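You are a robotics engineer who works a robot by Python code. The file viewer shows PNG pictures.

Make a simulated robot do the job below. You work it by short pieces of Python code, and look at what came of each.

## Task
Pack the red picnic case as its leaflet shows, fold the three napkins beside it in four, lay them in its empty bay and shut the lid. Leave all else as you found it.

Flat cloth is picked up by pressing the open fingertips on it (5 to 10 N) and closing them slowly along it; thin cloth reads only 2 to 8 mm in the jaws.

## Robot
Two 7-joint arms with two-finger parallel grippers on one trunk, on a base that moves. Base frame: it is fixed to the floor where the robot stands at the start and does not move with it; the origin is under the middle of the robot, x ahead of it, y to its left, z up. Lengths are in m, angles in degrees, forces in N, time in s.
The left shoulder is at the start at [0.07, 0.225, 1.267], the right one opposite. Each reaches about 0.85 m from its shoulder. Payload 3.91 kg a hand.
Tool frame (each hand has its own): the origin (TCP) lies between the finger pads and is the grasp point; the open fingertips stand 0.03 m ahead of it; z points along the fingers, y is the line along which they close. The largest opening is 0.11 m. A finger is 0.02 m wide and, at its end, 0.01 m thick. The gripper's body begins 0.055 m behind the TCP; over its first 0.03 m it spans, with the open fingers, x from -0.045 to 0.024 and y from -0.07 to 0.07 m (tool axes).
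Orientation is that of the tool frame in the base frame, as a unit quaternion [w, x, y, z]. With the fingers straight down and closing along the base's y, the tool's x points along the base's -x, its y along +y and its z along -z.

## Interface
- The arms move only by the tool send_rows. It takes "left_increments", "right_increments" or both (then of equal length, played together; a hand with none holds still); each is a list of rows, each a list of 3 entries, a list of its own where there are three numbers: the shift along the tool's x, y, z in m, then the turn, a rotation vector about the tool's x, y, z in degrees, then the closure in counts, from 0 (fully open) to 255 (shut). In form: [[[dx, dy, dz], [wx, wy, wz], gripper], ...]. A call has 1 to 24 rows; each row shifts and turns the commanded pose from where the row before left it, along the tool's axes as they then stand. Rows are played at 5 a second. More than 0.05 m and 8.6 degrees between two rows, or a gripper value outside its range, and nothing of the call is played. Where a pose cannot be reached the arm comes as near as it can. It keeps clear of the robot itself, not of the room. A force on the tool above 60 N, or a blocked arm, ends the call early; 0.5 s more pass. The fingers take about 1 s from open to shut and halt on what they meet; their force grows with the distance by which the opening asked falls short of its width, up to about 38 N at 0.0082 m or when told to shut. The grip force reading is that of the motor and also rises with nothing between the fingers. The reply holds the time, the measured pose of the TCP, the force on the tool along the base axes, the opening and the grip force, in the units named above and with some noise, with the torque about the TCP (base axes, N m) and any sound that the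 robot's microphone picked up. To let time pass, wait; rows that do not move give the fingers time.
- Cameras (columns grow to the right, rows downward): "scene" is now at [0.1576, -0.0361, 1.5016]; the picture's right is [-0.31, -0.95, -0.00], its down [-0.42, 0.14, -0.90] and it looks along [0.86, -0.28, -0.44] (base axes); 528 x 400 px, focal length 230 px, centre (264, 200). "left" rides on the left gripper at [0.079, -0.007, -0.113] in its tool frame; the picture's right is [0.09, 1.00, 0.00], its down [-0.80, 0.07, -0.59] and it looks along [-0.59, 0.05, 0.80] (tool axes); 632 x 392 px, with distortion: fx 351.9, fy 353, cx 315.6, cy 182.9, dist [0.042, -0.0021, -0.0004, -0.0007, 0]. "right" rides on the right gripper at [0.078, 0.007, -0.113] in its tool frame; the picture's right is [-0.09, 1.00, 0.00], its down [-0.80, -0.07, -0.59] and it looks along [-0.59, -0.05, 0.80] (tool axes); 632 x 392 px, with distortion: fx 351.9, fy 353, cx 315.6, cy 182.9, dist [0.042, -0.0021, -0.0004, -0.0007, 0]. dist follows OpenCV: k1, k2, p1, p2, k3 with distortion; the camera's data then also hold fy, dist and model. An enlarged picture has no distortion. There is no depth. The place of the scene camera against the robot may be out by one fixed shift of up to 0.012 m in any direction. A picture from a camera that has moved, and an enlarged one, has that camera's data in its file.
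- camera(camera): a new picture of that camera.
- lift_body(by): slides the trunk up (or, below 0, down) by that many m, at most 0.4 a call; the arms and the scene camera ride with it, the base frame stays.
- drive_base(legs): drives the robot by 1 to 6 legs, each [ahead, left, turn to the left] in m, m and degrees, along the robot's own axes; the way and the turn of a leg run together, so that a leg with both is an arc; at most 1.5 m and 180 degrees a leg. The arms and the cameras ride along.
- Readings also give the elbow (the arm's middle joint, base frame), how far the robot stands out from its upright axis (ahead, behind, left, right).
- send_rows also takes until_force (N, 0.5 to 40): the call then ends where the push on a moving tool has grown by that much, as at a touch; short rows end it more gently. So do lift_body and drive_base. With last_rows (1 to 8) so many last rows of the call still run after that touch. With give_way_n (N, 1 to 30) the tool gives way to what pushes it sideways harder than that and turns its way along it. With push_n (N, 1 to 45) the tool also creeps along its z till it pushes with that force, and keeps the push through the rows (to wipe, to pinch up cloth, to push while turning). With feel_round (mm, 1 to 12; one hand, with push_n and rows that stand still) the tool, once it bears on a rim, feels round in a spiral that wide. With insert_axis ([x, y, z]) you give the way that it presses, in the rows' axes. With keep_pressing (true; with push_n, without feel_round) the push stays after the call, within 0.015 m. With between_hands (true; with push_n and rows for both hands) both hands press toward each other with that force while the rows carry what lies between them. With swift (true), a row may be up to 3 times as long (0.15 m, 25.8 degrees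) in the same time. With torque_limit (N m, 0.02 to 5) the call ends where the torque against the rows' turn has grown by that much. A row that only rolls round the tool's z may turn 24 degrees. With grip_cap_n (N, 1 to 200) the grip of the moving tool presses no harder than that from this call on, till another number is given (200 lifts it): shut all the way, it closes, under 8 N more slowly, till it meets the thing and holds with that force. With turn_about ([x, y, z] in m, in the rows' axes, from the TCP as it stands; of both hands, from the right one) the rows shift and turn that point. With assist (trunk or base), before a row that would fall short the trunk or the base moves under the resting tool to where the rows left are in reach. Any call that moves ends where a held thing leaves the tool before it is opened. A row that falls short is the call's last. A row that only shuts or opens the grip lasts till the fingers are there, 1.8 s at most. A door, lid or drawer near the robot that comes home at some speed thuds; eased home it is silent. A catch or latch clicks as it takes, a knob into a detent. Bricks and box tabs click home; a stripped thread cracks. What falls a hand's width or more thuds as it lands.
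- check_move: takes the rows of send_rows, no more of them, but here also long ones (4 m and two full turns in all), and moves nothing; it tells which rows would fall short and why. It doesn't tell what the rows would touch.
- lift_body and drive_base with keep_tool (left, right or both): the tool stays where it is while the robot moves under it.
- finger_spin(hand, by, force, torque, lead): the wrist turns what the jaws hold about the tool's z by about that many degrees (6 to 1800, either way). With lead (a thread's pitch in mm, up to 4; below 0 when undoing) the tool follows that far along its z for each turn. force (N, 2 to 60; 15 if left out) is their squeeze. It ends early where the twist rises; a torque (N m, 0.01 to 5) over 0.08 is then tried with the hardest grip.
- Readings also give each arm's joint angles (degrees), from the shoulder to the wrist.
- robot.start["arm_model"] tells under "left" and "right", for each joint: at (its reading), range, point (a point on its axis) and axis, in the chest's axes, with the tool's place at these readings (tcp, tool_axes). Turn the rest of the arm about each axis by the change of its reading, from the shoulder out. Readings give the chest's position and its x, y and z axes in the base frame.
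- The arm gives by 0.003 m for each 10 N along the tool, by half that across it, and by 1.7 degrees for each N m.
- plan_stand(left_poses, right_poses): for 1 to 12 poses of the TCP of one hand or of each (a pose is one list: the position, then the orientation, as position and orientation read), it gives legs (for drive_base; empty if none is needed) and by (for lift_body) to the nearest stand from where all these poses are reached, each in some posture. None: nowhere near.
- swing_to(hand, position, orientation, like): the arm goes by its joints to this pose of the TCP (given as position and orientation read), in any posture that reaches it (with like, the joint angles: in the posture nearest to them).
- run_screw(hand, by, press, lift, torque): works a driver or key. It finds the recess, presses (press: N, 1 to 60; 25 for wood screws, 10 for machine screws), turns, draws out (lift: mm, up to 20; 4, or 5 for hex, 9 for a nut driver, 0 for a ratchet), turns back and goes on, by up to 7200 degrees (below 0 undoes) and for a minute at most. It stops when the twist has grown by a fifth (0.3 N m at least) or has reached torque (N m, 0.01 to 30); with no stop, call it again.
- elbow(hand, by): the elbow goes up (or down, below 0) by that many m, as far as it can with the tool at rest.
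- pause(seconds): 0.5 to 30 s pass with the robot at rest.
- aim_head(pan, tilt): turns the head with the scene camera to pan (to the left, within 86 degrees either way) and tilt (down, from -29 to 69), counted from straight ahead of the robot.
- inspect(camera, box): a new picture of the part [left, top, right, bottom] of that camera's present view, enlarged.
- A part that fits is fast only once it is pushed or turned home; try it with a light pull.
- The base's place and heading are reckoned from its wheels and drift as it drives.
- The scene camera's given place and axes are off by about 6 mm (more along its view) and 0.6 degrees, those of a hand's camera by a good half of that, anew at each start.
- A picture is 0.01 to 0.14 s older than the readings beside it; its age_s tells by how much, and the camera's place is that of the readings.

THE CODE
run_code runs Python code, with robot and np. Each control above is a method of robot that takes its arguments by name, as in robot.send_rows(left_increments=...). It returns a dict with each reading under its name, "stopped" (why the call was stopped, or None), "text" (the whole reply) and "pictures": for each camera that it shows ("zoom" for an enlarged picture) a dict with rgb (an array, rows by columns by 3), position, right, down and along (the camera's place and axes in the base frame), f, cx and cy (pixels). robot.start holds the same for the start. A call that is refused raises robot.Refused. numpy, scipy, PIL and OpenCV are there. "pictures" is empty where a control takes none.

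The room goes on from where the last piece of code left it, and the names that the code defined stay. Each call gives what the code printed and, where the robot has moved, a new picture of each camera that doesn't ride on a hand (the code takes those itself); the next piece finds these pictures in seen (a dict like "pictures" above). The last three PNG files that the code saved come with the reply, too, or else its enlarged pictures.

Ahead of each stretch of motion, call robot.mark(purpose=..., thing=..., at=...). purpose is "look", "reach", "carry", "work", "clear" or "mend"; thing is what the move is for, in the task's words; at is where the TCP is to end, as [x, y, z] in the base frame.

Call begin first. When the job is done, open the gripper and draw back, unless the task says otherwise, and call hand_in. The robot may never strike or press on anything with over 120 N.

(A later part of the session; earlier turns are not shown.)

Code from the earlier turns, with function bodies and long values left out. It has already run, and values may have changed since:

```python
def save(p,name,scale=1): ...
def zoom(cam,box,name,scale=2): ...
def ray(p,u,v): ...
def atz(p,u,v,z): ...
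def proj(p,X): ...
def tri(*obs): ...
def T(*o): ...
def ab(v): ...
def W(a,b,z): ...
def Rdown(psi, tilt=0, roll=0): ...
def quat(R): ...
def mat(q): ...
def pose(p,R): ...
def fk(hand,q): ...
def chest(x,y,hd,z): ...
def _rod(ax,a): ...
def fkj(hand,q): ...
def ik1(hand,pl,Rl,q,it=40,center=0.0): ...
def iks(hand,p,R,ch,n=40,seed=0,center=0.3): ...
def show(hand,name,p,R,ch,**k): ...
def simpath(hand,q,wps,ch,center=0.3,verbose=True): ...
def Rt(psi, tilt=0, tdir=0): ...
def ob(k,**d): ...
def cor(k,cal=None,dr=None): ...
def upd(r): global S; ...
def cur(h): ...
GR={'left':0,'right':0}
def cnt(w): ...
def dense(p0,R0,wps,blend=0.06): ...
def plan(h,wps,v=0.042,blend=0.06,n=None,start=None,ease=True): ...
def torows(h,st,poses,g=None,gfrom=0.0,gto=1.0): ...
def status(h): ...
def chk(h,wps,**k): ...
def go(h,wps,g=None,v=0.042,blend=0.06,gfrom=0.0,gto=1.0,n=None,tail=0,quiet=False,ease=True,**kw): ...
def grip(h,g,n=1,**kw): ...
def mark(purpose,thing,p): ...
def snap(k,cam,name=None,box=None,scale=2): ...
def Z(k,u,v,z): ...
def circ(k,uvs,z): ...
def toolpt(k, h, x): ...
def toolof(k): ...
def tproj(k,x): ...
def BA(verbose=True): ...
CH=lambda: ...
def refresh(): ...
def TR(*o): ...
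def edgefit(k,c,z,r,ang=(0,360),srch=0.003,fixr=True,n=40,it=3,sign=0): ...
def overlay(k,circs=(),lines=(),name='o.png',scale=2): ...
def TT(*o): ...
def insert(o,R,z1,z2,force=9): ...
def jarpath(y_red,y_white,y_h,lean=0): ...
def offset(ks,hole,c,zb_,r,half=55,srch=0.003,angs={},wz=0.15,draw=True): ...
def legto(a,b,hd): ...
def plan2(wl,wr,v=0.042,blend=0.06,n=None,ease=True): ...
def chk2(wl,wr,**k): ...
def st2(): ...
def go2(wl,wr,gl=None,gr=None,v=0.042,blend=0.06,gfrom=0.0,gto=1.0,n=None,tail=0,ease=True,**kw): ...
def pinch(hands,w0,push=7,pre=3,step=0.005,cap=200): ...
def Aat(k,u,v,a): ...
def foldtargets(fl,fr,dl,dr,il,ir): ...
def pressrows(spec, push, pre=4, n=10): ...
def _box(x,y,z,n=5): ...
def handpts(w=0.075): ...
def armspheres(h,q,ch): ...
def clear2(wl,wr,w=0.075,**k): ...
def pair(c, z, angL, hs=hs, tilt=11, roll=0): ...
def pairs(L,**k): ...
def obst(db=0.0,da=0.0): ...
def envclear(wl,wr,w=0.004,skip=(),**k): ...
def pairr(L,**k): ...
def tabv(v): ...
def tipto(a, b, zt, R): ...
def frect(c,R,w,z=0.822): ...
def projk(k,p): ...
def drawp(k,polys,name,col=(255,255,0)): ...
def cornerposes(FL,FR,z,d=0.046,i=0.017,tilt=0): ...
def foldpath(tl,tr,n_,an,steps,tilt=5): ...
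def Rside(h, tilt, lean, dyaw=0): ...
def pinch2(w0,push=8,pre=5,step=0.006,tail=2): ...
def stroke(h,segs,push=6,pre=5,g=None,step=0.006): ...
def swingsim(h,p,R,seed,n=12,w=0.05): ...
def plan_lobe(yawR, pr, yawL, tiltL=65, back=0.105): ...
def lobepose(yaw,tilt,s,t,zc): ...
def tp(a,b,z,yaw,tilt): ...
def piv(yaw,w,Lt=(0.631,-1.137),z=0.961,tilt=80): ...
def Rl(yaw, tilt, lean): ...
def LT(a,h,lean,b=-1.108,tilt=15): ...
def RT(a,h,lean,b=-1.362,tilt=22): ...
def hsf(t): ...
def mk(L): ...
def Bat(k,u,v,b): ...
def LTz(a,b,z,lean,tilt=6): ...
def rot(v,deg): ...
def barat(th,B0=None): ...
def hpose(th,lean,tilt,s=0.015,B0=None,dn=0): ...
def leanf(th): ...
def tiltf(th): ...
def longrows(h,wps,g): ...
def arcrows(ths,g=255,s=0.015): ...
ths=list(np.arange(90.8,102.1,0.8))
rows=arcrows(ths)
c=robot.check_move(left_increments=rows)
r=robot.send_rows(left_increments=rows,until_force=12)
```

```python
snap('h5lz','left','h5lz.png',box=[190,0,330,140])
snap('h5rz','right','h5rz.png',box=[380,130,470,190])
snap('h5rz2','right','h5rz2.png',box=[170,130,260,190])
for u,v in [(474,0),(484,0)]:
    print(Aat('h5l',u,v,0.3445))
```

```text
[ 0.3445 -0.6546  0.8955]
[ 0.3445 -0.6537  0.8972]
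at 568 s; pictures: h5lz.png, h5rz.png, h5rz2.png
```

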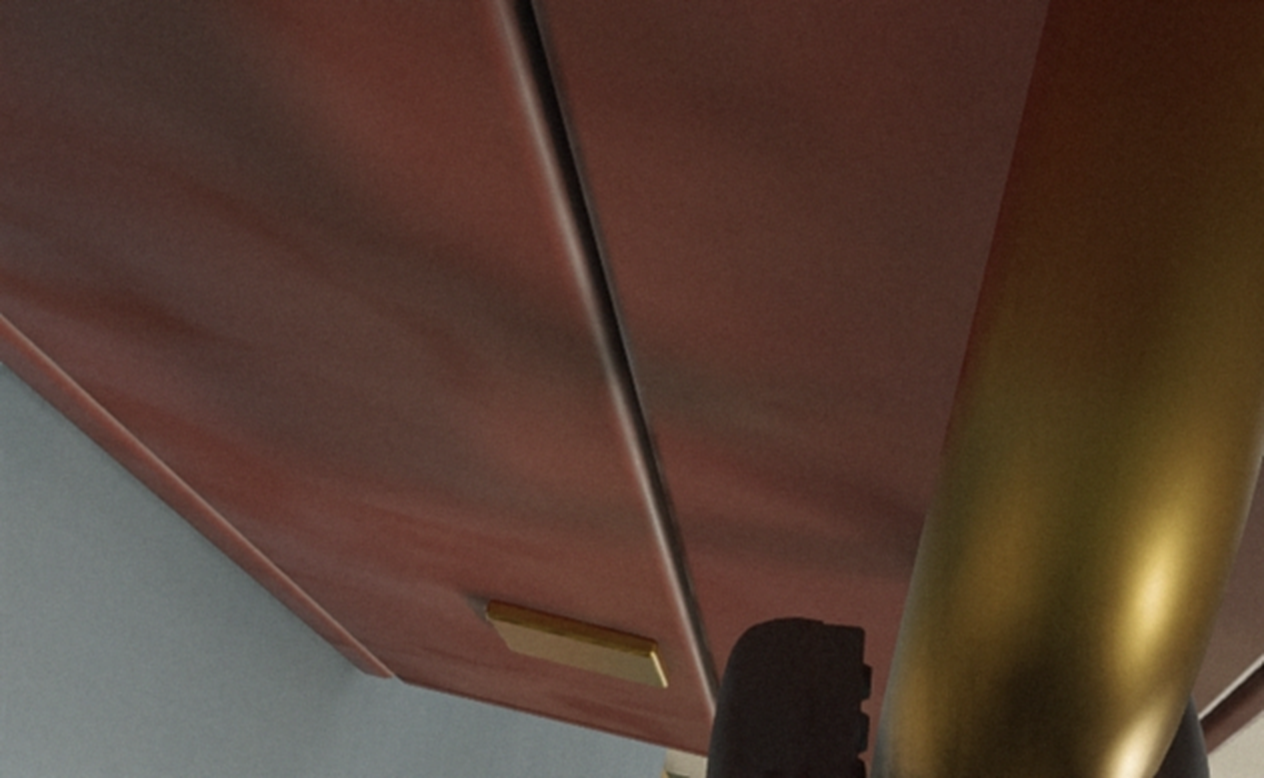

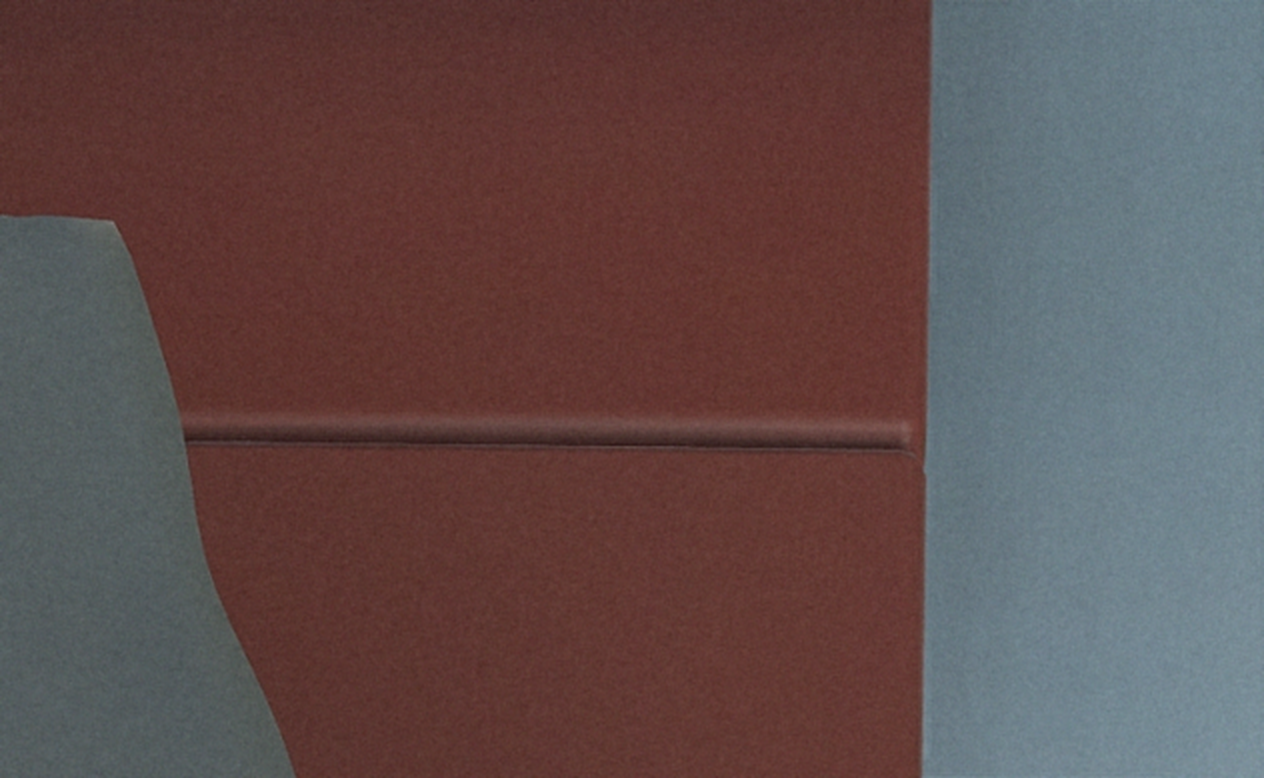

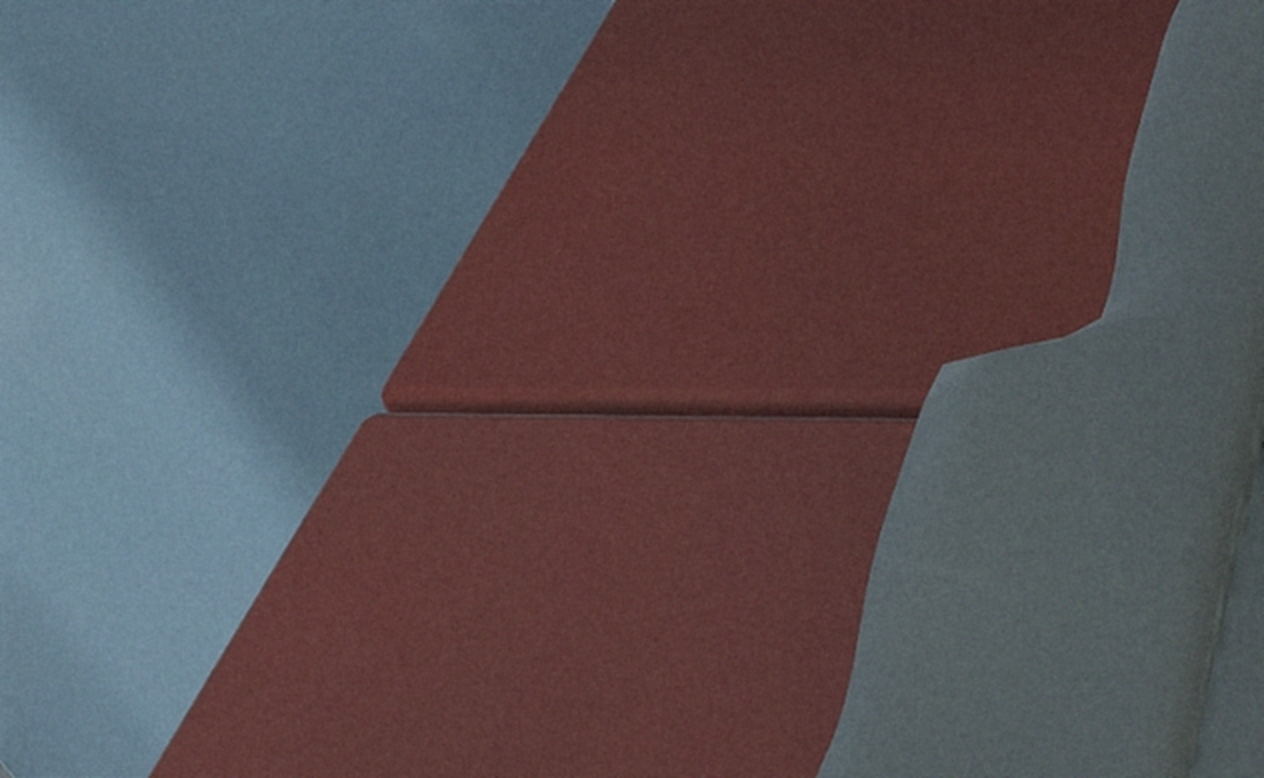

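```python
p,R=cur('left')
wl=[(p-0.065*R[:,2],R),(p-0.125*R[:,2]+np.array([0,0,0.03]),R)]
pr,Rr=cur('right'); wr=[(pr,Rr),(pr,Rr)]
print(ab(wl[-1][0]), chk('left',wl)['text'])
mark('clear','lid (handle)',wl[-1][0])
g=cnt(0.04)
r=robot.send_rows(left_increments=[[[0,0,0],[0,0,0],g]],grip_cap_n=200); upd(r); GR['left']=g; st2()
r=go2(wl,wr,gl=0,gr=0,gfrom=0.4,n=8,blend=0.03)
snap('endl','left','endl.png'); snap('ends','scene','ends.png')
```

```text
check: 5 every row is in reach
[ 0.2272 -0.5788  0.976 ] every row is in reach
l t 569.2 pos [ 0.3005 -0.6799  0.9336] F [4.4, 3.7, 2.1] w 0.0399 gf 0.0 q [14, 50, -116, 80, 69, 31, -31]
r t 569.2 pos [ 0.3908 -1.1093  1.0599] F [1.0, -0.9, -0.6] w 0.0284 gf 0.1 q [64, 92, -100, 134, -39, -22, 34]
l t 571.8 pos [ 0.2278 -0.5777  0.9759] F [4.3, 2.8, 1.4] w 0.1096 gf 0.1 q [-8, 65, -96, 84, 72, 48, -29]
r t 571.8 pos [ 0.3901 -1.1094  1.0602] F [0.4, -0.4, 0.0] w 0.1095 gf 0.0 q [64, 92, -100, 134, -39, -22, 35]
at 572 s; pictures: scene, endl.png, ends.png
```

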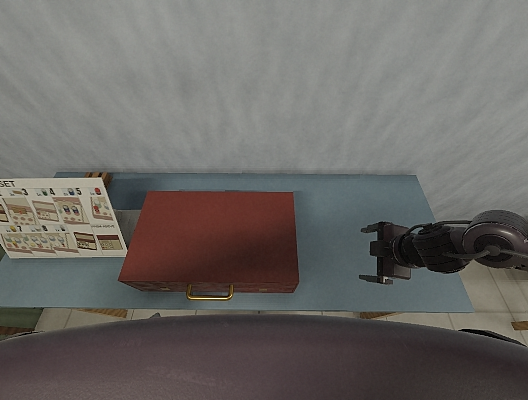

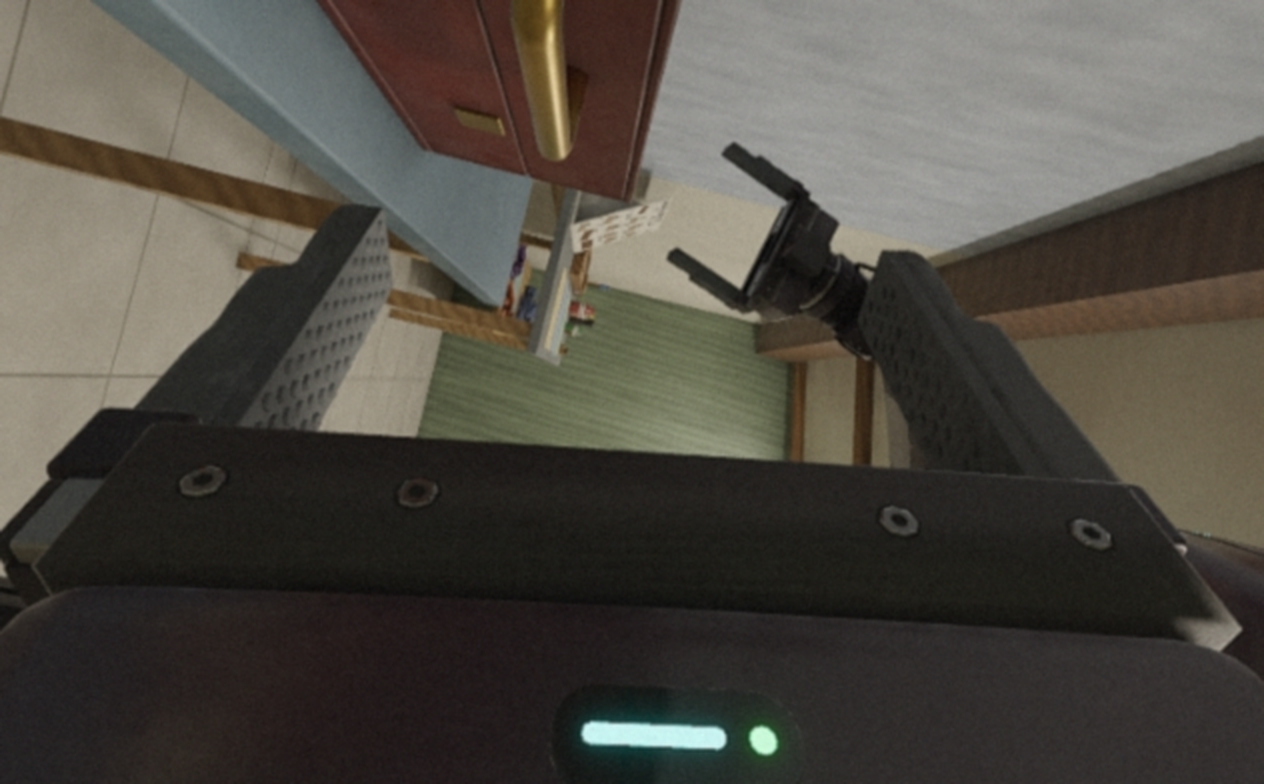

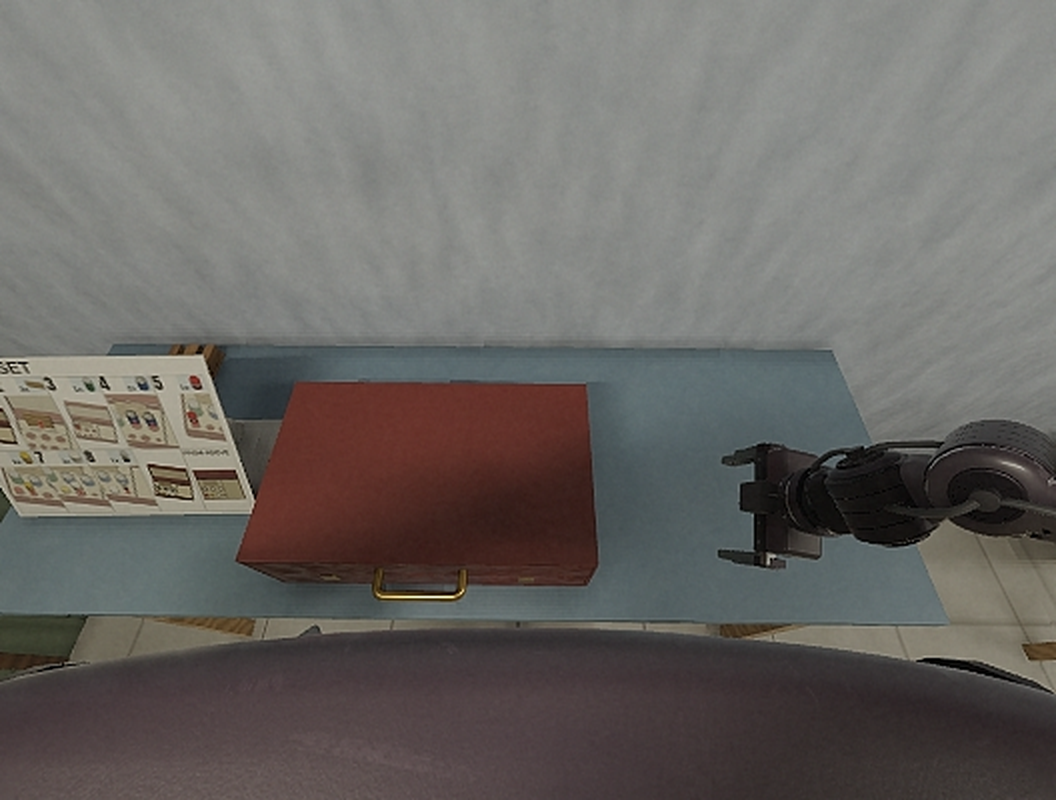

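Request:
hand_in()

```text
Handed in.
```

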